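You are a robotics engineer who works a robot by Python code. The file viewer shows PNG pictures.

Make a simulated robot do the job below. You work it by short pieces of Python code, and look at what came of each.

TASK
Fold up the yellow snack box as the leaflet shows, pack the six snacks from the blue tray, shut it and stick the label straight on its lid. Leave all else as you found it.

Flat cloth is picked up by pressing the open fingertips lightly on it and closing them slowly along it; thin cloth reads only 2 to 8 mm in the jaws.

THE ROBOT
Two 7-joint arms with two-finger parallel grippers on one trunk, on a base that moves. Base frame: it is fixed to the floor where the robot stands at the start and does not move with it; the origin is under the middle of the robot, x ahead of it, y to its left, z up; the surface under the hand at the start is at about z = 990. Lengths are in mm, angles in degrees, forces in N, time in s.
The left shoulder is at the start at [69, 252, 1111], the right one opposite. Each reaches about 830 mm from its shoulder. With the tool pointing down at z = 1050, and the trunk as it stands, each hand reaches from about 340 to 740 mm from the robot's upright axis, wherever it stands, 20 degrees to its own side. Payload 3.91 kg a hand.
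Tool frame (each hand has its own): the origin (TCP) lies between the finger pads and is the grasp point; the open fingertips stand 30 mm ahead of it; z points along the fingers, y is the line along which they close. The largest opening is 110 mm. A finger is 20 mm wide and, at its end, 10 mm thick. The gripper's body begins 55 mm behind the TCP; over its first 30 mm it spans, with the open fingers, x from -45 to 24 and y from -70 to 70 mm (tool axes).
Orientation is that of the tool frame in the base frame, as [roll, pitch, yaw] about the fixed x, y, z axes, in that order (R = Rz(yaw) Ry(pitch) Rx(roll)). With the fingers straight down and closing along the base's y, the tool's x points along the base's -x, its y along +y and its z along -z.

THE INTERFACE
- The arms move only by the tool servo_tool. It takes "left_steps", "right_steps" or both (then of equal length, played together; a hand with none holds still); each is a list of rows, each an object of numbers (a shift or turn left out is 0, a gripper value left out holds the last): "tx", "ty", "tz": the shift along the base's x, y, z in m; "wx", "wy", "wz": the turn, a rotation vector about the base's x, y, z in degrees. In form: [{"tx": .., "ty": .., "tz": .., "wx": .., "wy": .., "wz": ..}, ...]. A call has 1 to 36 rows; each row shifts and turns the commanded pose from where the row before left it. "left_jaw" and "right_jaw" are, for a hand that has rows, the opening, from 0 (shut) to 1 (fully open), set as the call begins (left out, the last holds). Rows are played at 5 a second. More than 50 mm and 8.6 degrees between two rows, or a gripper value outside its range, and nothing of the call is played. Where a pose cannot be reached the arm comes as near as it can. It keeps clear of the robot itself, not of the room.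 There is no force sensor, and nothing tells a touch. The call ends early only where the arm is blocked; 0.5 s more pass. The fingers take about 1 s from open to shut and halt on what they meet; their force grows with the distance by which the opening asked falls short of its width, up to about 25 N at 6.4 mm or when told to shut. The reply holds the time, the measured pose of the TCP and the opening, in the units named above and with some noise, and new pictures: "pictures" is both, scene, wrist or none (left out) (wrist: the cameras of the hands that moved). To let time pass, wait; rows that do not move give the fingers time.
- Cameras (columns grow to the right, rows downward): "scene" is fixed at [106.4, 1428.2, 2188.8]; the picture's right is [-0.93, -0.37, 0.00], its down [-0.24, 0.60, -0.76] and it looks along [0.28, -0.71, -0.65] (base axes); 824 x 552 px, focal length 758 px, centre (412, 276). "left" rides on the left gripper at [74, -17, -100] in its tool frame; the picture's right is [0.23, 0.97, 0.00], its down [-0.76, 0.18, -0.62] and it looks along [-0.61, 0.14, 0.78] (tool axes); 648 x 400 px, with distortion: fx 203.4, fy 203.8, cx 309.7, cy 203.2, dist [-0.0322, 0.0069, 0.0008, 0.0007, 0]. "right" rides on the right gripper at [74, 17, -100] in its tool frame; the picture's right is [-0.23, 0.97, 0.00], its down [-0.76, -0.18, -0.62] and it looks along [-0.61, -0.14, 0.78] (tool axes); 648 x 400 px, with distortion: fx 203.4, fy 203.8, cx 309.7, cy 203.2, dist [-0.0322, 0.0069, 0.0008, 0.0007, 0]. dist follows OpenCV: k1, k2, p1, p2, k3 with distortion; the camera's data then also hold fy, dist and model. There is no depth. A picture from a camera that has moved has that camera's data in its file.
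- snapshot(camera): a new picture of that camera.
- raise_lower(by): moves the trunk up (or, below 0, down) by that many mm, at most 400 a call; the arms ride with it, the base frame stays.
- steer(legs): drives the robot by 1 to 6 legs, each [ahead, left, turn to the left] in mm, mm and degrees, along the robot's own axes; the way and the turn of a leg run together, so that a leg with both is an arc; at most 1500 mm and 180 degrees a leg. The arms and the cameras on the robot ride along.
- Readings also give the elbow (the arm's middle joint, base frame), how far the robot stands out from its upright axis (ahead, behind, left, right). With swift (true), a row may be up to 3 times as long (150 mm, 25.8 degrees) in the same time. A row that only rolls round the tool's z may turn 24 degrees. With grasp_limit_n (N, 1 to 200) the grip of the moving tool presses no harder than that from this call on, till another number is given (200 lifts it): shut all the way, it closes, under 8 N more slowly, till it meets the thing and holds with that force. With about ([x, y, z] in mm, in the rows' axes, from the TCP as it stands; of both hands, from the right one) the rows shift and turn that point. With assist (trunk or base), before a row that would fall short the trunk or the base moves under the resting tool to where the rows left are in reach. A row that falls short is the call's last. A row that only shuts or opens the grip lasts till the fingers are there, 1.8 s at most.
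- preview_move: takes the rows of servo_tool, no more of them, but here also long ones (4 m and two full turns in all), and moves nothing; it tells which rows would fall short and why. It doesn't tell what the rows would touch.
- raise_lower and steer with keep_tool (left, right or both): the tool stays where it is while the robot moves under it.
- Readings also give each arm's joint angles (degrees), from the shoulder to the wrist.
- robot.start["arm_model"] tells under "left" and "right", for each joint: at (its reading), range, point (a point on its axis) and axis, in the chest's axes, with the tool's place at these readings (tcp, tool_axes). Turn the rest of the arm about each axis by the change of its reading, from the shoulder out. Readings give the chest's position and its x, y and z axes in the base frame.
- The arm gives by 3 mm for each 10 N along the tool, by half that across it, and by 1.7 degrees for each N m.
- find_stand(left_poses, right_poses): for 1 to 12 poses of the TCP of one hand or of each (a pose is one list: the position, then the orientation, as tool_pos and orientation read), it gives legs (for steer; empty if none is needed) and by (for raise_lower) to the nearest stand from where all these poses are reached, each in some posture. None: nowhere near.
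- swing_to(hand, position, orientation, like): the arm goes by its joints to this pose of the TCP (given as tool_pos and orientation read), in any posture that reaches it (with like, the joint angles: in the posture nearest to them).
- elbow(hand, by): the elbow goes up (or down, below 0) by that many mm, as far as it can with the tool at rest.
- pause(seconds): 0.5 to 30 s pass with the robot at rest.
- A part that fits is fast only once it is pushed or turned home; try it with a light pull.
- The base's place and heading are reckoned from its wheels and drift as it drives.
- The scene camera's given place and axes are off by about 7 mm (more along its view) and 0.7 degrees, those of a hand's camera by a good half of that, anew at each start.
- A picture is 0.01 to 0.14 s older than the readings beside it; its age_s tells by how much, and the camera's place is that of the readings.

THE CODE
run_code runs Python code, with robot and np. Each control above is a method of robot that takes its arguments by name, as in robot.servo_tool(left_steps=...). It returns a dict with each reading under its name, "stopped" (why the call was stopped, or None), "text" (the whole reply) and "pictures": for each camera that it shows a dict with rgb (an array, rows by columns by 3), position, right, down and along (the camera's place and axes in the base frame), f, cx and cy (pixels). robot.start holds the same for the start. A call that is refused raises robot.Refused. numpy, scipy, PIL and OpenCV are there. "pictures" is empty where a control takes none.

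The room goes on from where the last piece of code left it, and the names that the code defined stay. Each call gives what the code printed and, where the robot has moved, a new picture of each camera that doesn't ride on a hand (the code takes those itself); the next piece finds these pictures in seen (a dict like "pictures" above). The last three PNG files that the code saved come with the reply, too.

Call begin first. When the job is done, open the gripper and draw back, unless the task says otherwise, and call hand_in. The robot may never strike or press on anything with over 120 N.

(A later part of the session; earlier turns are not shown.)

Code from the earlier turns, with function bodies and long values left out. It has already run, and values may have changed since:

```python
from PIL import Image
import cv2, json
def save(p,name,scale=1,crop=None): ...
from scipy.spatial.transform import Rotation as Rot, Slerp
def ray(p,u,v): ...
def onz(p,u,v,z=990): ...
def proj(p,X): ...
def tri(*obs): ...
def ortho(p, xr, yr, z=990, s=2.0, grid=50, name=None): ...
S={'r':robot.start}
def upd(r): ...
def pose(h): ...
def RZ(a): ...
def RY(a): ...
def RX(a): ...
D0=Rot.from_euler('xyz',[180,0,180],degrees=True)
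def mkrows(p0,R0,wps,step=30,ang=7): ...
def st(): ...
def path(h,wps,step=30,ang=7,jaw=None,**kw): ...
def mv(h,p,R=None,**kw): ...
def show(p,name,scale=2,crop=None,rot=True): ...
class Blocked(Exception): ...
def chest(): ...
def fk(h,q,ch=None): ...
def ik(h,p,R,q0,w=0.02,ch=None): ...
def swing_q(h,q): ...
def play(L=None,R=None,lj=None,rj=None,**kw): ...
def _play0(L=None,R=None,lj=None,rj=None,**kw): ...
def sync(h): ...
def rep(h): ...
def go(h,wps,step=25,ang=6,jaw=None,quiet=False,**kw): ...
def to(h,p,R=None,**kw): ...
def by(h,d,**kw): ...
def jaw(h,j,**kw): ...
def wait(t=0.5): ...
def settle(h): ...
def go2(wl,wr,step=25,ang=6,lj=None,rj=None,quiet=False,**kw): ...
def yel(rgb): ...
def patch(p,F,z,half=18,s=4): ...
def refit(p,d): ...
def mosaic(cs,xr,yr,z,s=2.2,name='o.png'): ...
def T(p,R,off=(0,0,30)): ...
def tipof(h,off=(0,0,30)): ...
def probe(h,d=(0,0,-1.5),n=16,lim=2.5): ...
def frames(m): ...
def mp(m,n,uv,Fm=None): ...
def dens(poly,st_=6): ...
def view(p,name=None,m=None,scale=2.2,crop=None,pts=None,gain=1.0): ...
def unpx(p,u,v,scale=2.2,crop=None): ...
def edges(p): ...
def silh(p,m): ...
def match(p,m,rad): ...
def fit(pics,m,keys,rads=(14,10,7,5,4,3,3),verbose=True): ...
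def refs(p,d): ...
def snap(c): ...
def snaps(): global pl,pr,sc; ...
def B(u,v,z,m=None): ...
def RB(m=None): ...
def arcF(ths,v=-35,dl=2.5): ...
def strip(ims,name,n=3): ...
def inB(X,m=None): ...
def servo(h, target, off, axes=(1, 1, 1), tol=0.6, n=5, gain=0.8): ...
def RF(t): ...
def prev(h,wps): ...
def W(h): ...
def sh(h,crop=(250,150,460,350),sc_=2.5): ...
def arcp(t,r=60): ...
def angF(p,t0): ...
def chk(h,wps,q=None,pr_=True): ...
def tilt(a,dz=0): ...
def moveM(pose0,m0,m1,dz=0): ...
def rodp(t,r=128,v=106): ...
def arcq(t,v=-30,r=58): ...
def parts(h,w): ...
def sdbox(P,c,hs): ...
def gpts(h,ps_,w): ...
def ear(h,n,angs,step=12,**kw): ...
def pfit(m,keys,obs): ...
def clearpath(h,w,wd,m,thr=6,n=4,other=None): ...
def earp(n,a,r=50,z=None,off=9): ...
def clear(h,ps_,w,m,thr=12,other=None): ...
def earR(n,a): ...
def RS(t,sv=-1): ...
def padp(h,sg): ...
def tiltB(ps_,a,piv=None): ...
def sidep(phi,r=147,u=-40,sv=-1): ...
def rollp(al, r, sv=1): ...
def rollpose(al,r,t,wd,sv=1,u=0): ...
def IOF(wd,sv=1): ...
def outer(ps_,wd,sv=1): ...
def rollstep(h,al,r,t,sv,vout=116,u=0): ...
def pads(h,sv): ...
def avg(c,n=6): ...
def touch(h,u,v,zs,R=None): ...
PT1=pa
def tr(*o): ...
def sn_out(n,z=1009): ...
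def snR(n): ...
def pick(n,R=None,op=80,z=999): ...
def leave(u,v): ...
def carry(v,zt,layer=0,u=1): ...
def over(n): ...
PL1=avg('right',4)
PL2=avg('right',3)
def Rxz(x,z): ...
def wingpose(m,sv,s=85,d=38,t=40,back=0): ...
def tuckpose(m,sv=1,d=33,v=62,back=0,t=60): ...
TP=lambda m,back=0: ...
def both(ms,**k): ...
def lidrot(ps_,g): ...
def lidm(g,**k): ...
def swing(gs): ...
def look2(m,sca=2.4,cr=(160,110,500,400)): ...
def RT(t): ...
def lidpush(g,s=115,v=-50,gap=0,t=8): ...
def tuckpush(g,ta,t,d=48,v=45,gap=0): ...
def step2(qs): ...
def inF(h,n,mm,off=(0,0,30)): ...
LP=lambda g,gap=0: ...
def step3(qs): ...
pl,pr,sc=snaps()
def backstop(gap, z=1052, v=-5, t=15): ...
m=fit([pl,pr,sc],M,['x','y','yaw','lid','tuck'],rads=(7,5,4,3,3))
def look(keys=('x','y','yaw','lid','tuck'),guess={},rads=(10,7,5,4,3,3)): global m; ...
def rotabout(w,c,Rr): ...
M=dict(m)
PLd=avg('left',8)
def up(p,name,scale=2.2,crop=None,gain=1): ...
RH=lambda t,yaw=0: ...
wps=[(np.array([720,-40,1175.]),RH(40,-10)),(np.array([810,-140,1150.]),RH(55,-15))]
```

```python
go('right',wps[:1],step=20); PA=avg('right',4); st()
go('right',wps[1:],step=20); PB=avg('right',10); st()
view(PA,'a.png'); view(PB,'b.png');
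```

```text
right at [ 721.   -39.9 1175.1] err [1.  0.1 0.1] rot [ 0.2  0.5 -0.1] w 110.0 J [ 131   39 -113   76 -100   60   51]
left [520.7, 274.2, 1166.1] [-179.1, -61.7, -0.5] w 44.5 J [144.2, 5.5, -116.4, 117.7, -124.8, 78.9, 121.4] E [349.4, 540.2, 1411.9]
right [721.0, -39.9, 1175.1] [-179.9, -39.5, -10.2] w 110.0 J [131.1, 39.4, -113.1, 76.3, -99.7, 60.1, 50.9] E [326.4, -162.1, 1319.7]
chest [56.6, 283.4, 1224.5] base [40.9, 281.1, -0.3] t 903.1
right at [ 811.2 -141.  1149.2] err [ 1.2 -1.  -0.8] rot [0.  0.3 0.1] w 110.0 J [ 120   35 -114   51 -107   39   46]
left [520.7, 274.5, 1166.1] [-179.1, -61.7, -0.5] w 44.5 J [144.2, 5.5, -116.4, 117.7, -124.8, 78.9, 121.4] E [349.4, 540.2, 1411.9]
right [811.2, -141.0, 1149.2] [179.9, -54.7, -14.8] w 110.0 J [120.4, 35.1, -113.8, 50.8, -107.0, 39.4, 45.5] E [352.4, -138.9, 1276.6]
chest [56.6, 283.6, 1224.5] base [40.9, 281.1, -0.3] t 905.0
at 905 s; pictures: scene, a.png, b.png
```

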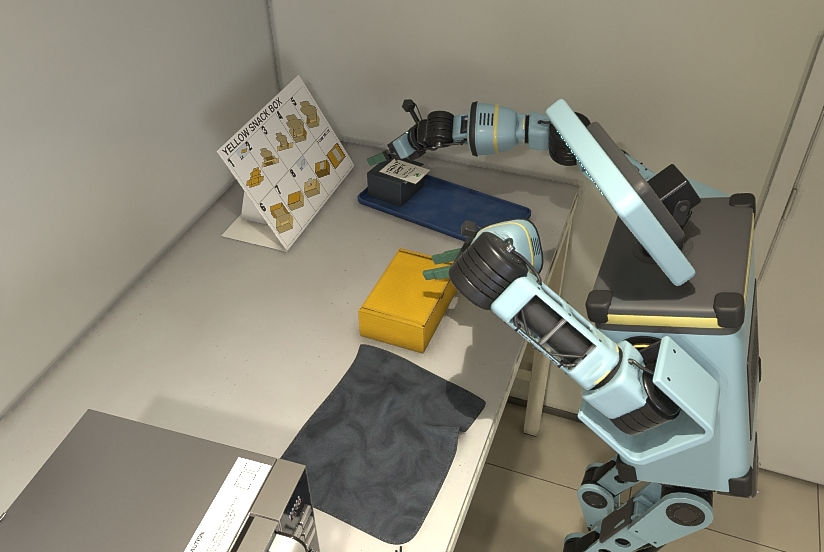

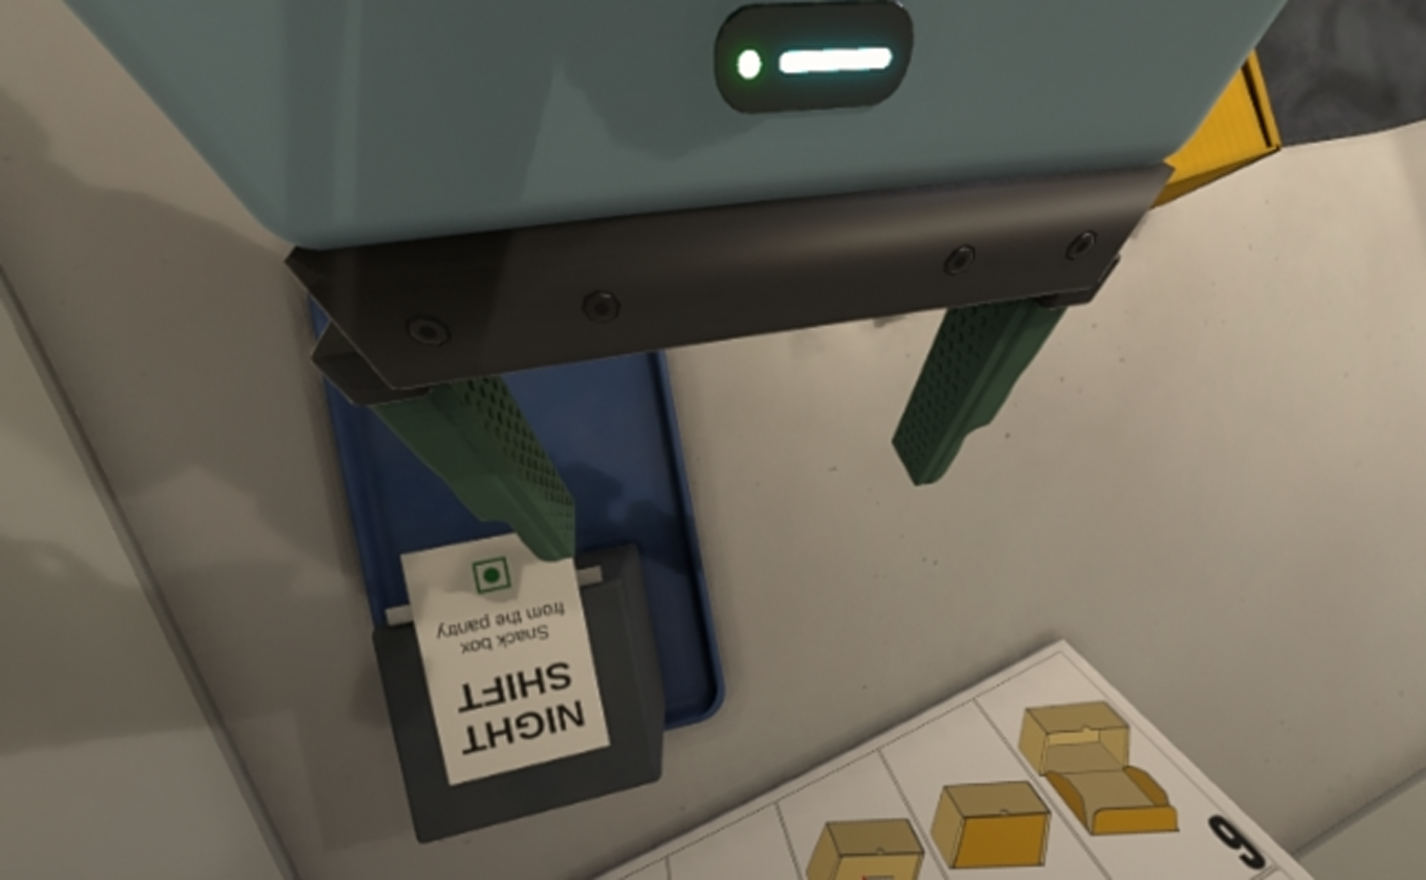

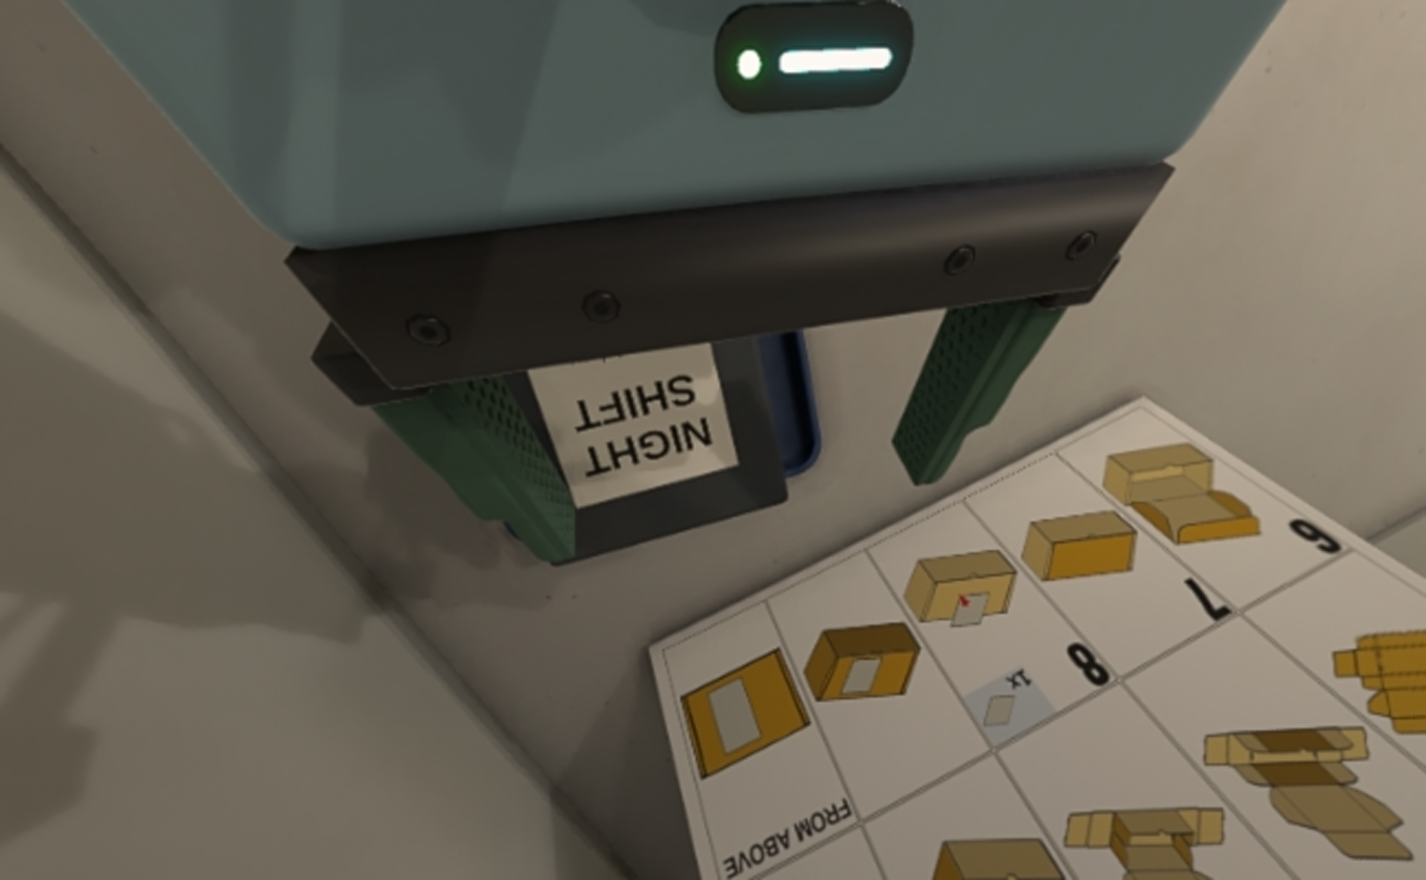

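```python
A=tr((PB,1143,396),(PA,1063,639)); print(A)
# leaflet plane by three points
P1=onz(PB,*unpx(PB,1143,396),992); P2=onz(PB,*unpx(PB,649,647),992); print(P1,P2)
P3,e=tri((PB,*unpx(PB,1238,612)),(PLd,*unpx(PLd,1238,612))) if False else (None,None)
def planeview(p,O,ex,ey,xr,yr,s):
    xs=np.arange(xr[0],xr[1],1/s); ys=np.arange(yr[1],yr[0],-1/s); X,Y=np.meshgrid(xs,ys)
    P=O+X.ravel()[:,None]*ex+Y.ravel()[:,None]*ey
    uv=proj(p,P).astype(np.float32)
    return cv2.remap(np.asarray(p['rgb']).astype(np.float32),uv[:,0].reshape(X.shape),uv[:,1].reshape(X.shape),cv2.INTER_CUBIC).clip(0,255).astype(np.uint8)
ex=(P2-P1)/np.linalg.norm(P2-P1); Wd=np.linalg.norm(P2-P1)
nh=np.cross([0,0,1],ex)
a=np.radians(68); ey=nh*np.cos(a)+np.array([0,0,1])*np.sin(a)
im=planeview(PB,P1,ex,ey,(Wd-250,Wd+5),(0,130),6); Image.fromarray(np.clip(im*1.4,0,255).astype(np.uint8)).save('a.png')
print(tr((PA,449,785),(PB,578,507)),tr((PA,609,745),(PB,738,464)))
for nm,(u,v) in dict(nr=(401,554),fr=(449,785),fl=(609,745)).items(): print(nm,onz(PA,*unpx(PA,u,v),1072).round(1))
print('nr',tr((PA,401,554),(PL2,1426-1127,880-475)),tr((PA,401,554),(PT1,1426-614,880-515)))
print('nl',tr((PL1,1426-953,880-424),(PL2,1426-1277,880-207),(PT1,1426-740,880-511)))
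print('fl',tr((PA,609,745),(PL1,1426-1330,880-366)),'fr',tr((PA,449,785),(PL1,1426-1209,880-524)))
```

```text
(array([967.6, 168.9, 996.1]), array([0.9, 0.9]))
[969.6 172.8 992. ] [ 981.9 -253.3  992. ]
(array([ 835.4, -217.5, 1072.4]), array([0.5, 0.5])) (array([ 849. , -143.5, 1071. ]), array([0.7, 0.7]))
nr [ 724.  -197.8 1072. ]
fr [ 836.  -217.6 1072. ]
fl [ 849.1 -142.9 1072. ]
nr (array([ 723.9, -198.4, 1071.3]), array([0.2, 0.2])) (array([ 724.1, -199. , 1069. ]), array([0.5, 0.5]))
nl (array([ 736.3, -123.4, 1071. ]), array([0.7, 1.2, 1.3]))
fl (array([ 849.8, -143.3, 1070.8]), array([0.1, 0.1])) fr (array([ 836.9, -218. , 1071.1]), array([0.4, 0.4]))
at 905 s; pictures: a.png
```

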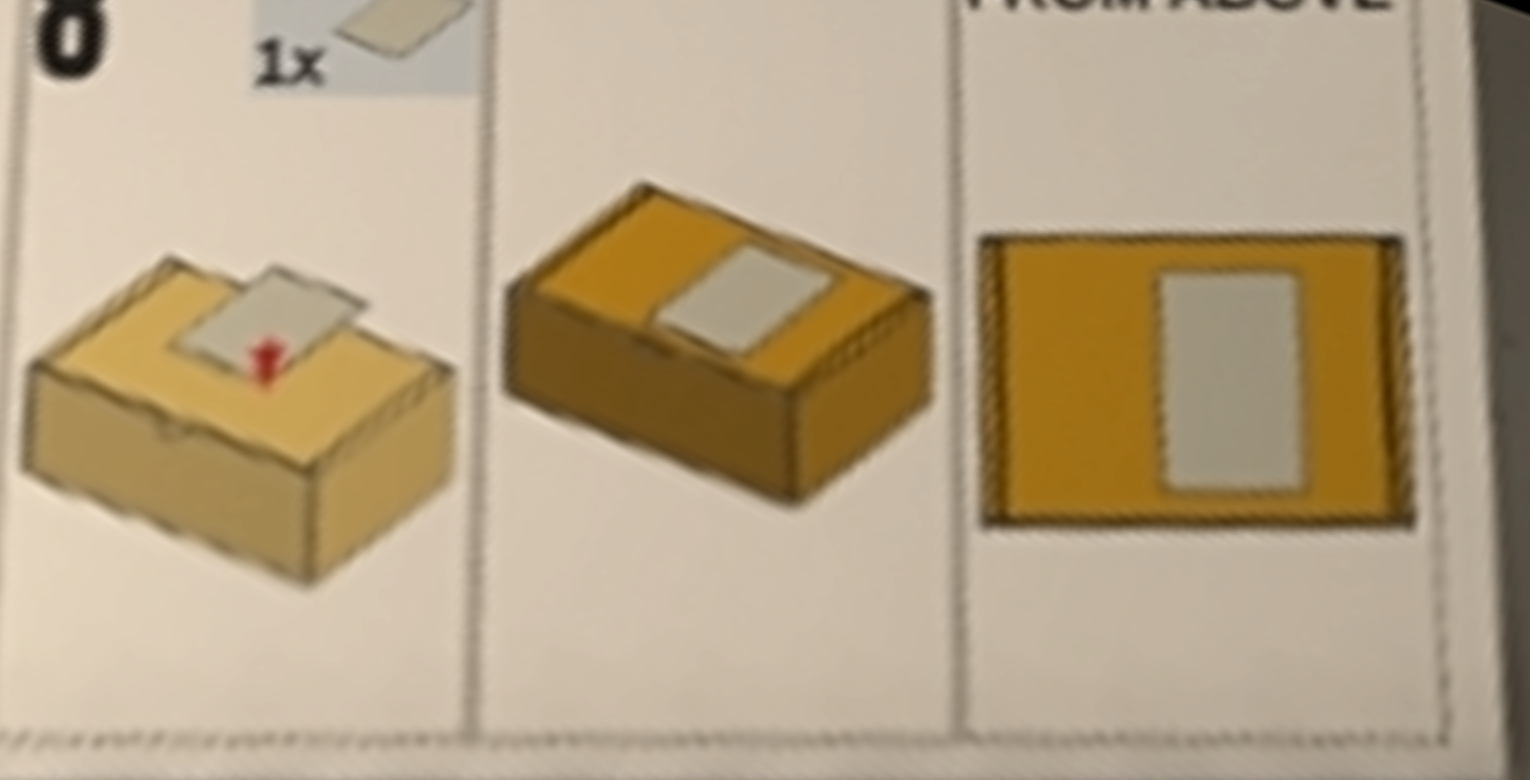

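```python
def RG(yaw,tilt):  # tool z forward (tilted down), tool y up, camera on the left
    R0=Rot.from_matrix(np.array([[0,1,0],[0,0,1],[1,0,0]],float).T)
    return RZ(yaw)*RY(tilt)*R0
LN=np.array([730.2,-160.9,1071.]); LY=-9.9; ld=RZ(LY).apply([1,0,0])
wps=[(np.array([720,-120,1185.]),RH(50,-12)),
     (np.array([650,-130,1160.]),RG(LY,45)),
     T(LN-ld*60+[0,0,20],RG(LY,20)),
     T(LN-ld*30,RG(LY,7)),
     T(LN+ld*13,RG(LY,7)),
     T(LN-ld*20+[0,0,60],RG(LY,10)),
     T([600,50,1140],RG(0,12)),
     T(B(-45,-20,1130),RG(0.3,12)),
     T(B(-45,-20,1085),RG(0.3,12))]
chk('right',wps)
prev('right',wps)
```

```text
[ 133   50 -115   81 -111   52   54] err 0.0 elbow [ 291. -205. 1311.] wrist [ 578.  -90. 1307.]
[ 143   58 -127   97 -108   52  -35] err 0.0 elbow [ 240. -240. 1321.] wrist [ 518. -107. 1294.]
[ 112   71 -105  109 -164   46   -5] err 0.1 elbow [ 209. -274. 1223.] wrist [ 467. -115. 1166.]
[  46   -2   28  101 -164   49 -118] err 0.1 elbow [263.  30. 943.] wrist [ 485. -118. 1098.]
[  56   -6   35   90 -164   46 -129] err 0.3 elbow [303.  47. 976.] wrist [ 528. -126. 1098.]
[  48   34   -3  101 -164   52  -70] err 4.8 elbow [ 242. -156.  999.] wrist [ 496. -126. 1171.]
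[ 146   43 -139  132 -164   70   29] err 14.7 elbow [ 286. -183. 1363.] wrist [ 388.   60. 1203.]
[ 143    5 -131  127 -149   88   49] err 0.0 elbow [ 355.   22. 1399.] wrist [ 341.  234. 1176.]
[ 137    2 -135  126 -153   92   53] err 0.0 elbow [ 374.   38. 1367.] wrist [ 341.  234. 1131.]
right hand would fall short: row 14, 15, 16, 17, 18, 19, 20, 21, 22, 23, 24, 25, 26, 27 (row 14: joint 5 at its end (1 is at the shoulder); short by 19.0 mm and 6.0 degrees; another posture of the arm reaches the last pose; with assist the robot looks for a place from which the rows are in reach)
at 905 s; pictures: scene
```

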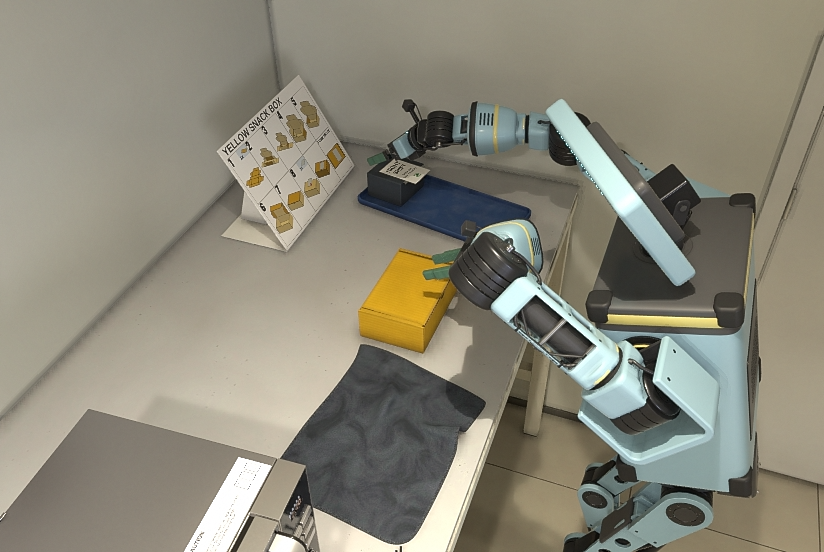

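```python
def RGr(yaw,tilt): return RG(yaw,tilt)*RZ(180)
def path(RGf): return [
     T(LN-ld*80+[0,30,110],RGf(LY,15)),
     T(LN-ld*60+[0,0,20],RGf(LY,10)),
     T(LN-ld*30,RGf(LY,7)),
     T(LN+ld*13,RGf(LY,7)),
     T(LN-ld*20+[0,0,60],RGf(LY,10)),
     T([600,50,1140],RGf(0,12)),
     T(B(-45,-20,1130),RGf(0.3,12)),
     T(B(-45,-20,1085),RGf(0.3,12))]
for RGf,j7 in ((RGr,10),(RG,-160)):
    q=np.array([135,45,-130,100,10,-50,j7],float)
    for p,R in path(RGf):
        for _ in range(3): q,e=ik('right',p,R,q)
        pts=fk('right',q)[2]
        print(np.round(q).astype(int),'err %.1f'%e,'elbow',pts[3].round(),'wrist',pts[5].round())
    print()
```

```text
[ 145   67 -133  117   20  -52    4] err 0.0 elbow [ 203. -267. 1297.] wrist [ 442.  -81. 1238.]
[ 128   67 -132  109   -8  -49   23] err 0.0 elbow [ 221. -267. 1254.] wrist [ 458. -113. 1129.]
[ 121   62 -130  101  -16  -48   32] err 0.0 elbow [ 249. -253. 1243.] wrist [ 485. -118. 1098.]
[ 118   56 -129   90  -15  -43   35] err 0.0 elbow [ 277. -233. 1242.] wrist [ 528. -126. 1098.]
[ 133   62 -133  102    0  -43   21] err 0.0 elbow [ 240. -253. 1278.] wrist [ 497. -120. 1169.]
[ 134   51 -129  133    7  -72   21] err 0.0 elbow [ 282. -214. 1308.] wrist [ 385.   50. 1186.]
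[ 125   17 -115  127   21  -98   29] err 0.0 elbow [ 388.  -40. 1310.] wrist [ 341.  234. 1176.]
[ 120   15 -120  126   15  -99   32] err 0.0 elbow [ 397.  -30. 1281.] wrist [ 341.  234. 1131.]

[ 151   64 -141  117   19  -51 -172] err 0.0 elbow [ 204. -261. 1316.] wrist [ 442.  -81. 1238.]
[ 133   65 -139  109   -8  -49 -152] err 0.0 elbow [ 226. -262. 1269.] wrist [ 458. -113. 1129.]
[ 125   60 -137  101  -16  -49 -144] err 0.0 elbow [ 254. -248. 1256.] wrist [ 485. -118. 1098.]
[ 122   54 -135   90  -15  -44 -140] err 0.0 elbow [ 282. -228. 1254.] wrist [ 528. -126. 1098.]
[ 137   59 -140  102   -1  -43 -154] err 0.0 elbow [ 244. -246. 1294.] wrist [ 497. -120. 1169.]
[ 139   48 -135  133    7  -71 -154] err 0.0 elbow [ 284. -204. 1330.] wrist [ 385.   50. 1186.]
[ 129   15 -119  127   23  -96 -146] err 0.0 elbow [ 383.  -29. 1332.] wrist [ 341.  234. 1176.]
[ 124   12 -124  126   18  -98 -143] err 0.0 elbow [ 394.  -17. 1303.] wrist [ 341.  234. 1131.]
at 905 s; pictures: none, as the robot has not moved
```

```python
go('right',[(np.array([790,-130,1185.]),RH(55,-15)),(np.array([710,-90,1215.]),RH(50,-10))],step=20)
r=robot.steer(legs=[[0,90,0]]); print(r['stopped']); S['r']=r
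sync('left'); sync('right'); st()
look(keys=('x','y','yaw'))
```

```text
right at [ 711.5  -90.  1216.1] err [1.5 0.  1.1] rot [-0.1 -0.1 -0.2] w 110.0 J [ 135   48 -115   84 -109   55   54]
None
left [519.8, 366.5, 1166.5] [-179.4, -61.7, -0.3] w 44.5 J [143.9, 5.4, -116.6, 117.6, -125.0, 78.8, 121.5] E [346.1, 629.9, 1413.1]
right [711.2, 1.9, 1214.8] [179.8, -50.1, -10.0] w 110.0 J [135.4, 48.0, -114.6, 83.7, -109.3, 54.8, 54.0] E [292.3, -104.7, 1325.4]
chest [54.8, 375.4, 1225.7] base [44.6, 373.6, -0.3] t 908.9
{'x': 601.0, 'y': 256.3, 'yaw': 0.1, 'z': 993, 'F': 90, 'B': 90.4, 'lid': 90.0, 'WL': 88, 'pitch': 0, 'roll': 0, 'SL': 90, 'FL': 91, 'FR': 90, 'BL': 86, 'BR': 90, 'SR': 90, 'PR': 90, 'IR': 90, 'PL': 90, 'IL': 90, 'tuck': 92, 'WR': 88} res 0.45 {'base': 104, 'B': 162, 'lid': 138, 'BL': 73, 'SL': 131, 'PL': 8, 'SR': 88, 'PR': 89, 'F': 30, 'FL': 1, 'BR': 1}
gamma 90.4 Rtip [ 132.5 -258.7 1195.6] tucktip [-67.    0.  996.6] L in tuck [-83.1 110.4  18.9] Ltip [ -54.7  110.4 1152.3]
at 909 s; pictures: scene, a.png, b.png, c.png
```

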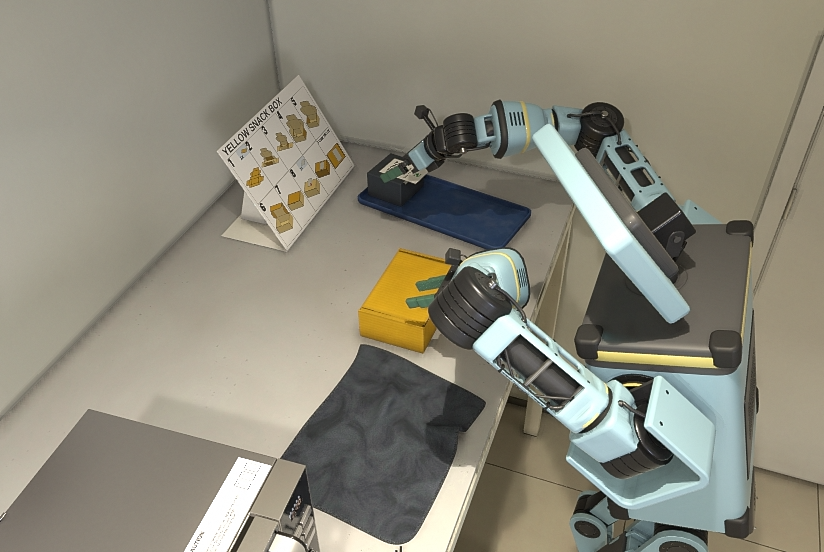

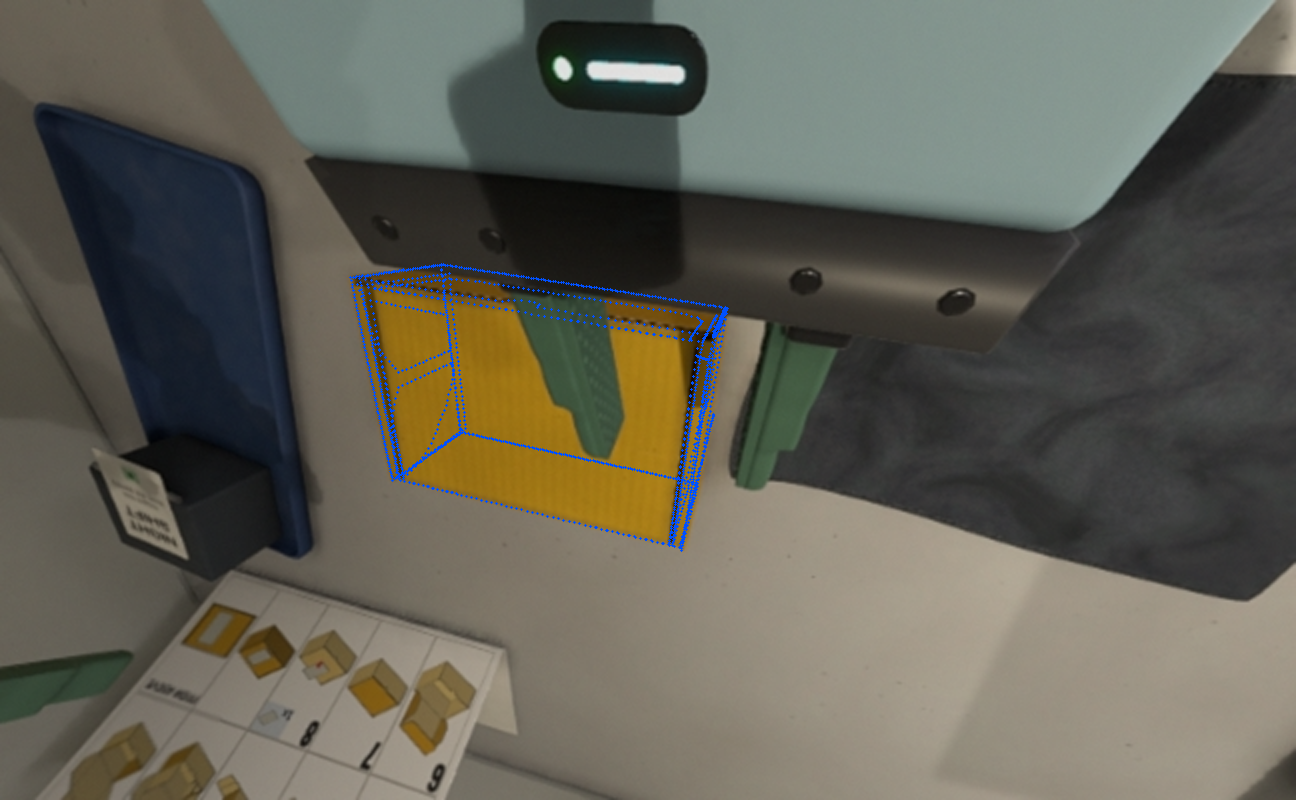

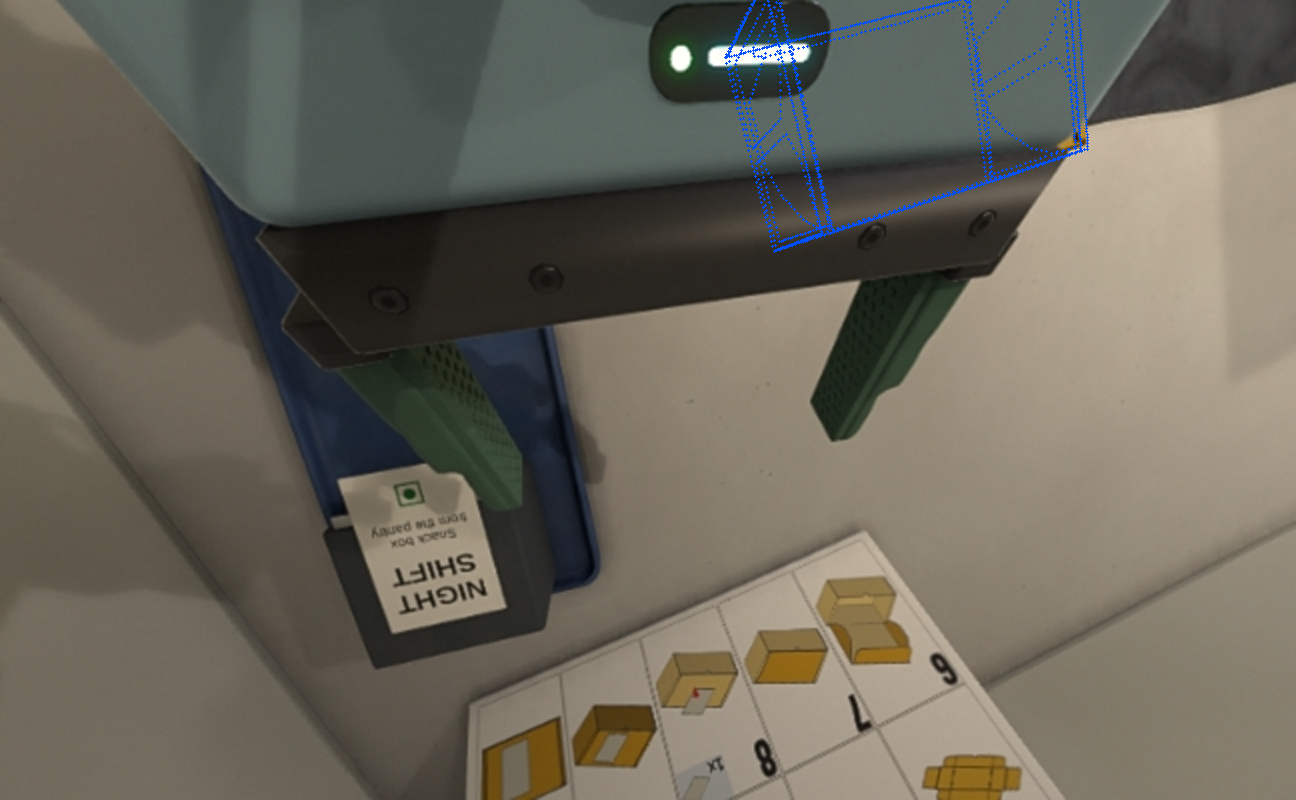

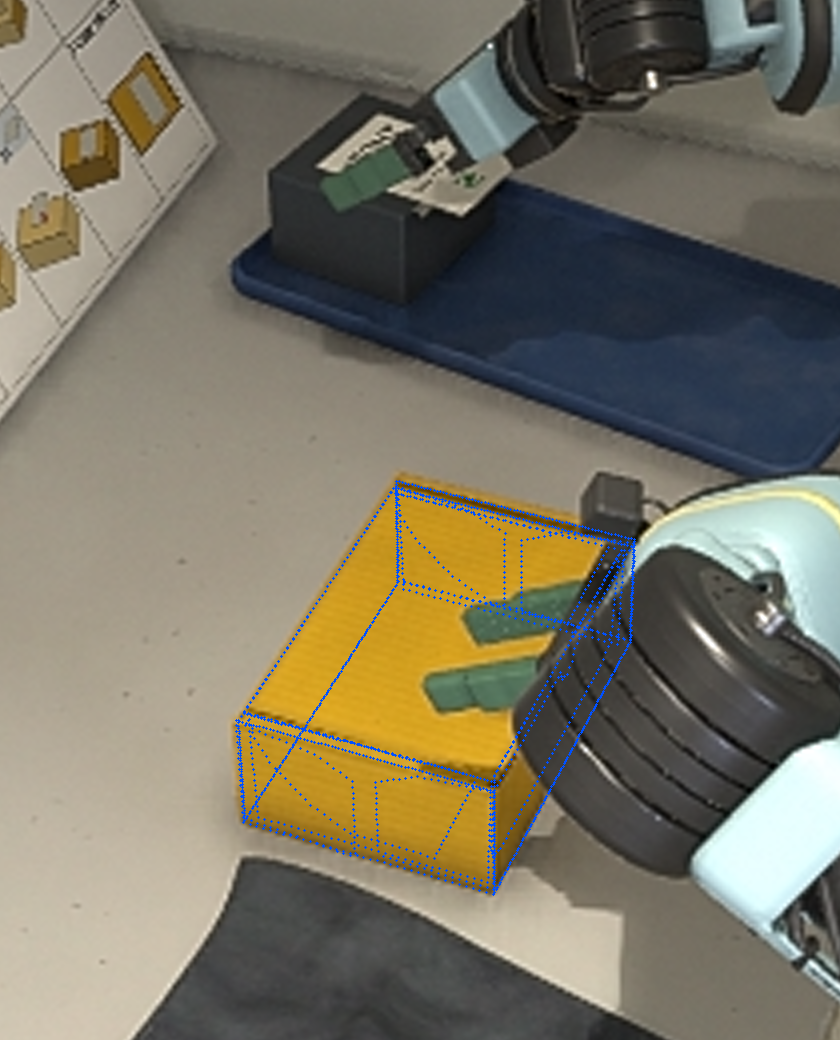

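```python
M=dict(m)
Rt=RGr(LY,15); pt=np.array([700,-10,1250.])
q=np.array([135,48,-120,90,20,-45,0],float)
for _ in range(3): q,e=ik('right',pt,Rt,q)
print(q.round(),e,fk('right',q)[2][3].round())
q0=np.array(S['r']['right_joint angles'])
for t in np.linspace(0,1,6):
    pp,RR,pts=fk('right',q0+(q-q0)*t); print(pp.round(),pts[3].round())
jaw('right',0.3)
r=robot.swing_to(hand='right',position=list(map(float,pt)),orientation=list(map(float,Rt.as_euler('xyz',degrees=True))),like=list(map(float,q))); S['r']=r; print(r['stopped'])
sync('right'); st()
wps=[T(LN-ld*80+[0,30,110],RGr(LY,15)),T(LN-ld*60+[0,0,20],RGr(LY,10)),T(LN-ld*30,RGr(LY,7)),T(LN+ld*13,RGr(LY,7))]
chk('right',wps); prev('right',wps)
for w in wps: print(gpts('right',w,30)[:,2].min().round())
```

```text
[ 140.   55. -122.   98.   33.  -46.   -6.] 4.63872145375087e-10 [ 256. -137. 1323.]
[ 711.    3. 1216.] [ 291. -107. 1327.]
[ 699.   94. 1221.] [ 284. -113. 1327.]
[ 693.  138. 1270.] [ 277. -119. 1326.]
[ 704.  119. 1316.] [ 270. -125. 1325.]
[ 717.   56. 1313.] [ 263. -131. 1324.]
[ 700.  -10. 1250.] [ 256. -137. 1323.]
None
left [519.9, 366.2, 1166.6] [-179.2, -61.7, -0.5] w 44.5 J [144.4, 5.7, -116.0, 117.8, -124.7, 79.2, 121.2] E [348.7, 630.4, 1407.8]
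right [700.0, -10.3, 1249.9] [-104.9, 0.0, -99.7] w 33.6 J [138.3, 56.5, -118.8, 98.8, 32.8, -47.3, -8.3] E [255.9, -140.1, 1315.2]
chest [57.6, 374.4, 1222.5] base [44.6, 373.8, -0.3] t 914.2
[ 139   79 -122  109   26  -40  -14] err 0.0 elbow [ 158. -200. 1250.] wrist [ 442.  -81. 1238.]
[ 119   77 -120  100  -10  -32   18] err 0.0 elbow [ 176. -196. 1224.] wrist [ 458. -113. 1129.]
[ 112   71 -117   92  -23  -32   32] err 0.0 elbow [ 207. -185. 1214.] wrist [ 485. -118. 1098.]
[ 109   64 -115   80  -24  -28   36] err 0.0 elbow [ 244. -166. 1211.] wrist [ 528. -126. 1098.]
every row is in reach
1135.0
1037.0
1012.0
1012.0
at 914 s; pictures: scene
```

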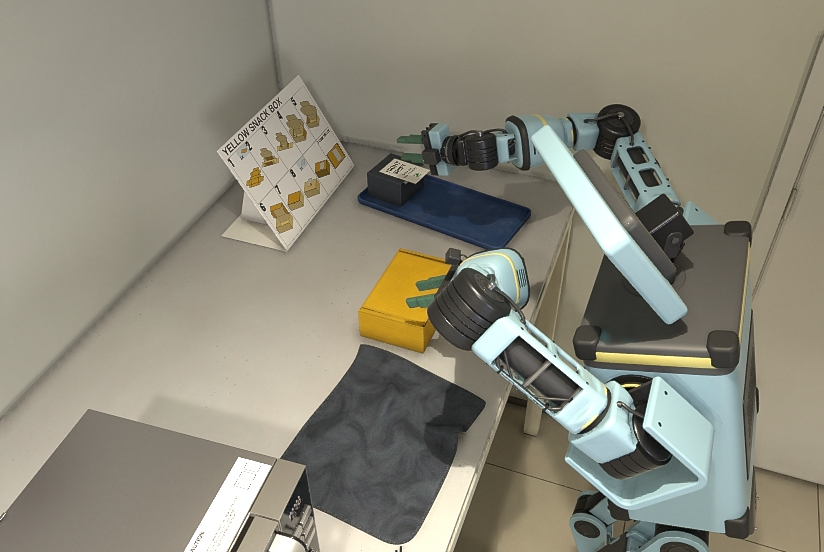

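```python
go('right',wps[:1],step=20); st()
go('right',wps[1:2],step=15)
go('right',wps[2:3],step=8); st()
snaps()
LC=np.array([[724,-198.4,1071],[736.3,-123.4,1071],[849.5,-143.3,1071],[836.4,-217.8,1071]])
def vr(p,name,pts=None,scale=2.2,crop=None,m=None,k=1):
    im=view(p,None,m,scale,crop,pts); im=np.ascontiguousarray(np.rot90(im,k)); Image.fromarray(im).save(name); return im
view(pr,'b.png',None,2.2,None,LC); view(pl,'a.png',None,5,(0,150,220,350),LC); view(sc,'c.png',None,6,(340,120,520,240),LC);
```

```text
right at [ 624.7 -111.7 1189.5] err [1.9 0.5 0.7] rot [-0.1 -0.1 -0.2] w 33.6 J [ 134   78 -119  109   24  -40  -13]
left [521.4, 365.6, 1164.6] [-179.2, -61.7, -0.5] w 44.5 J [143.0, 5.3, -116.9, 117.4, -125.5, 78.7, 121.7] E [348.2, 626.1, 1413.8]
right [624.7, -111.7, 1189.5] [-104.9, -0.1, -100.1] w 33.6 J [133.9, 78.4, -119.2, 108.6, 24.1, -39.7, -13.2] E [160.2, -197.3, 1252.9]
chest [53.4, 374.2, 1229.8] base [44.6, 373.8, -0.3] t 916.3
right at [ 641.8 -144.  1094.9] err [-0.2  1.5 -1.3] rot [ 0.   0.1 -0.2] w 33.6 J [ 113   76 -115   99  -10  -32   17]
right at [ 671.4 -151.2 1075.2] err [ 0.1 -0.6  0.5] rot [ 0.1  0.3 -0.1] w 33.6 J [ 111   71 -116   91  -22  -32   31]
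left [521.3, 366.0, 1165.1] [-179.2, -61.7, -0.5] w 44.5 J [144.0, 5.6, -116.3, 117.7, -124.9, 79.0, 121.3] E [349.2, 628.6, 1411.7]
right [671.4, -151.2, 1075.2] [-97.3, 0.0, -100.0] w 33.6 J [110.7, 70.8, -116.5, 91.1, -22.4, -32.2, 31.3] E [207.1, -183.3, 1214.1]
chest [55.5, 374.6, 1224.9] base [44.6, 373.8, -0.3] t 919.6
at 920 s; pictures: scene, b.png, a.png, c.png
```

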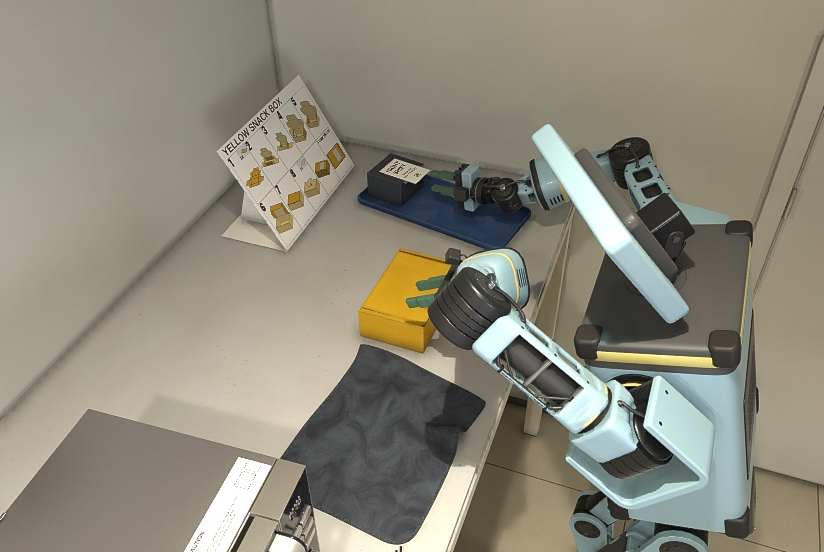

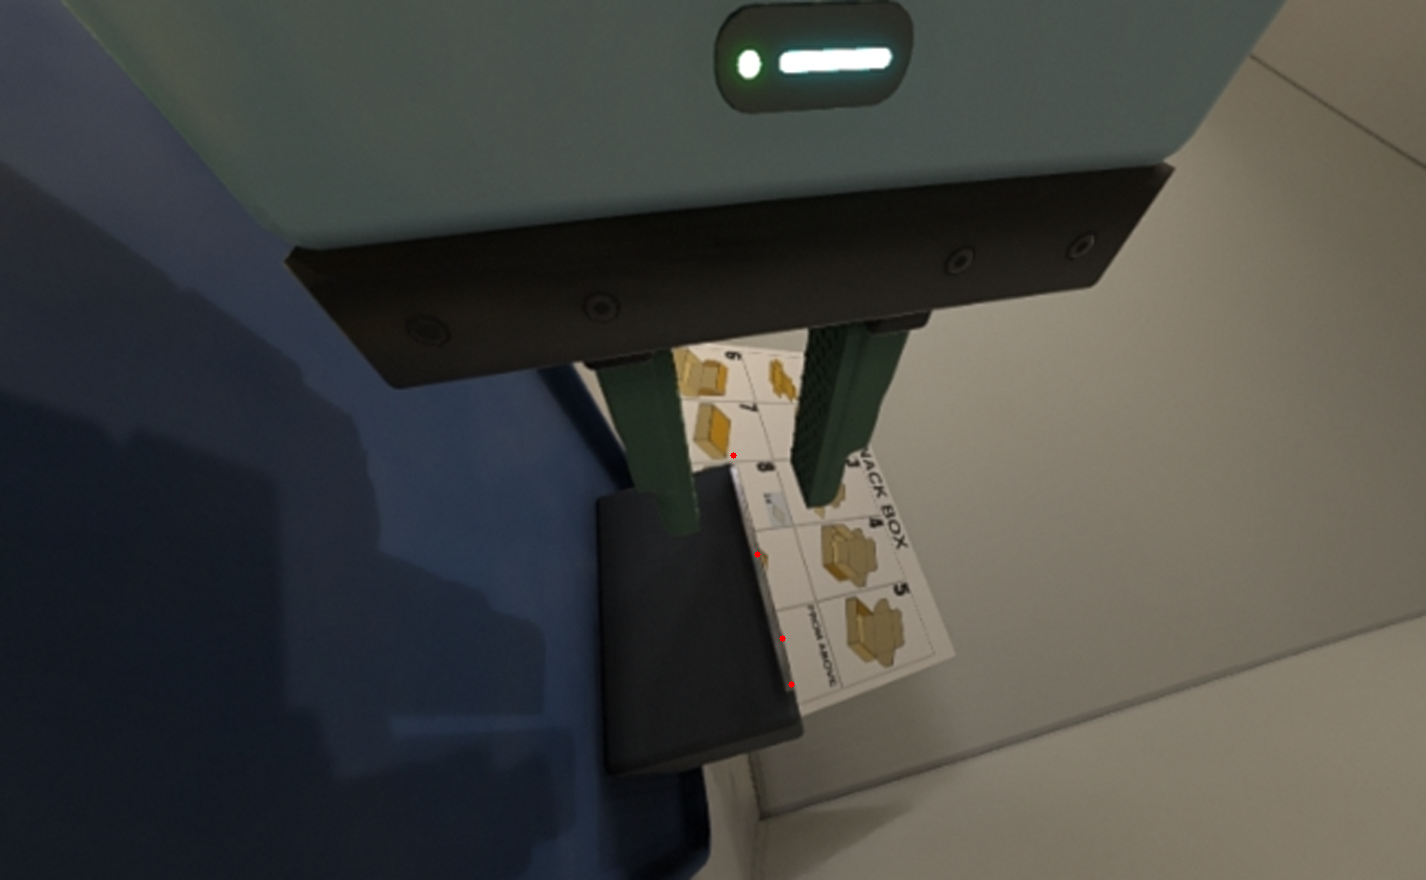

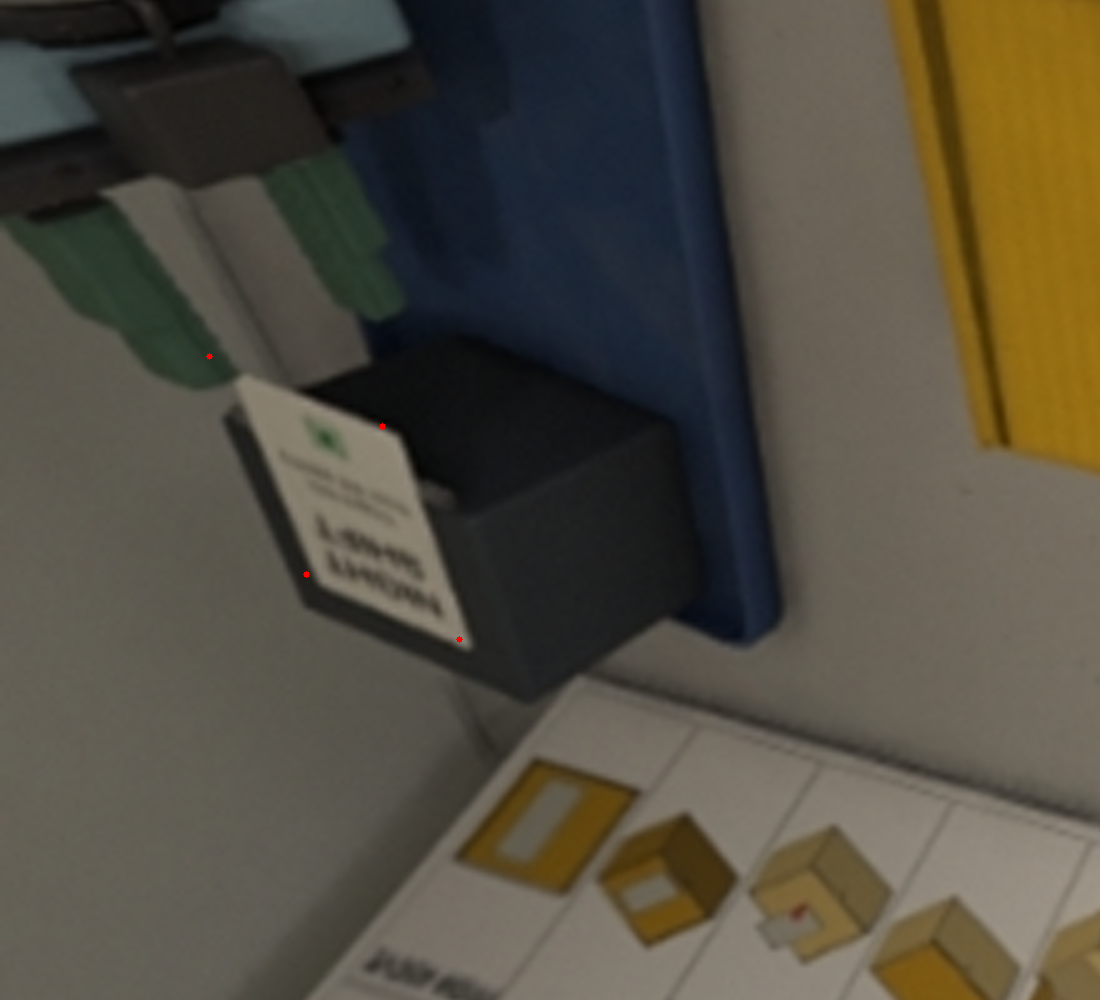

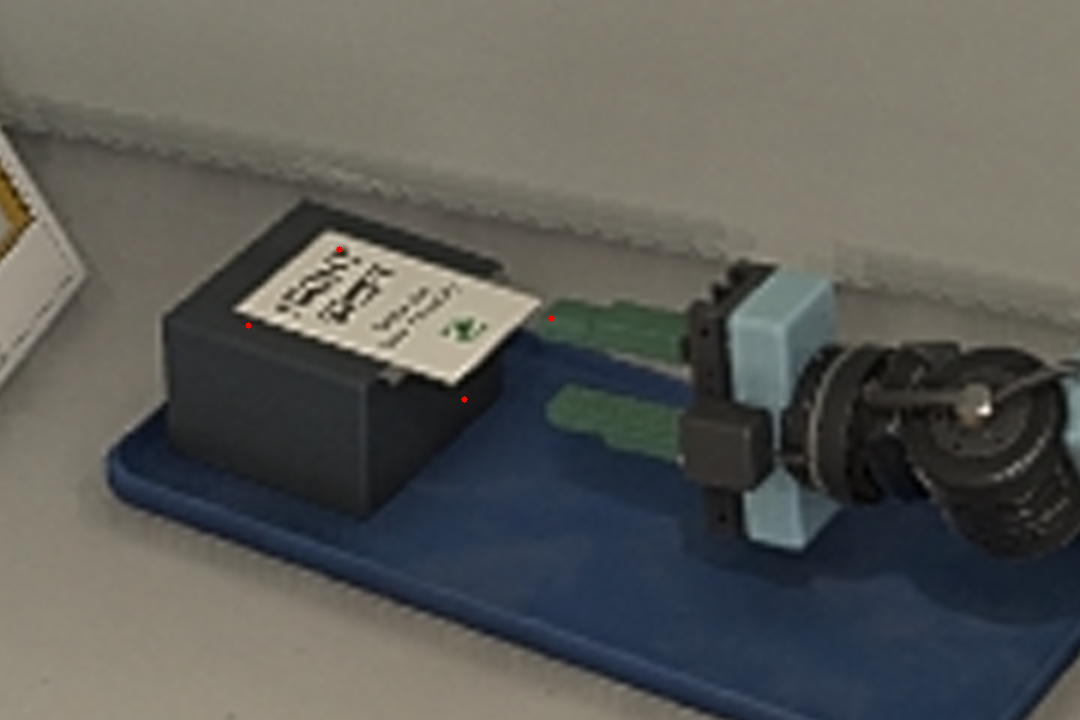

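```python
go('right',wps[3:4],step=6)
snaps()
view(pr,'b.png',None,4,(230,120,450,400),LC); view(pl,'a.png',None,5,(0,150,220,350)); view(sc,'c.png',None,6,(340,120,520,240));
print(tipof('right'))
```

```text
right at [ 714.6 -156.8 1075.7] err [0.9 1.2 1. ] rot [ 0.1  0.3 -0.1] w 33.6 J [ 108   64 -114   79  -23  -27   34]
[ 743.9 -162.  1071.9]
at 922 s; pictures: scene, b.png, a.png, c.png
```

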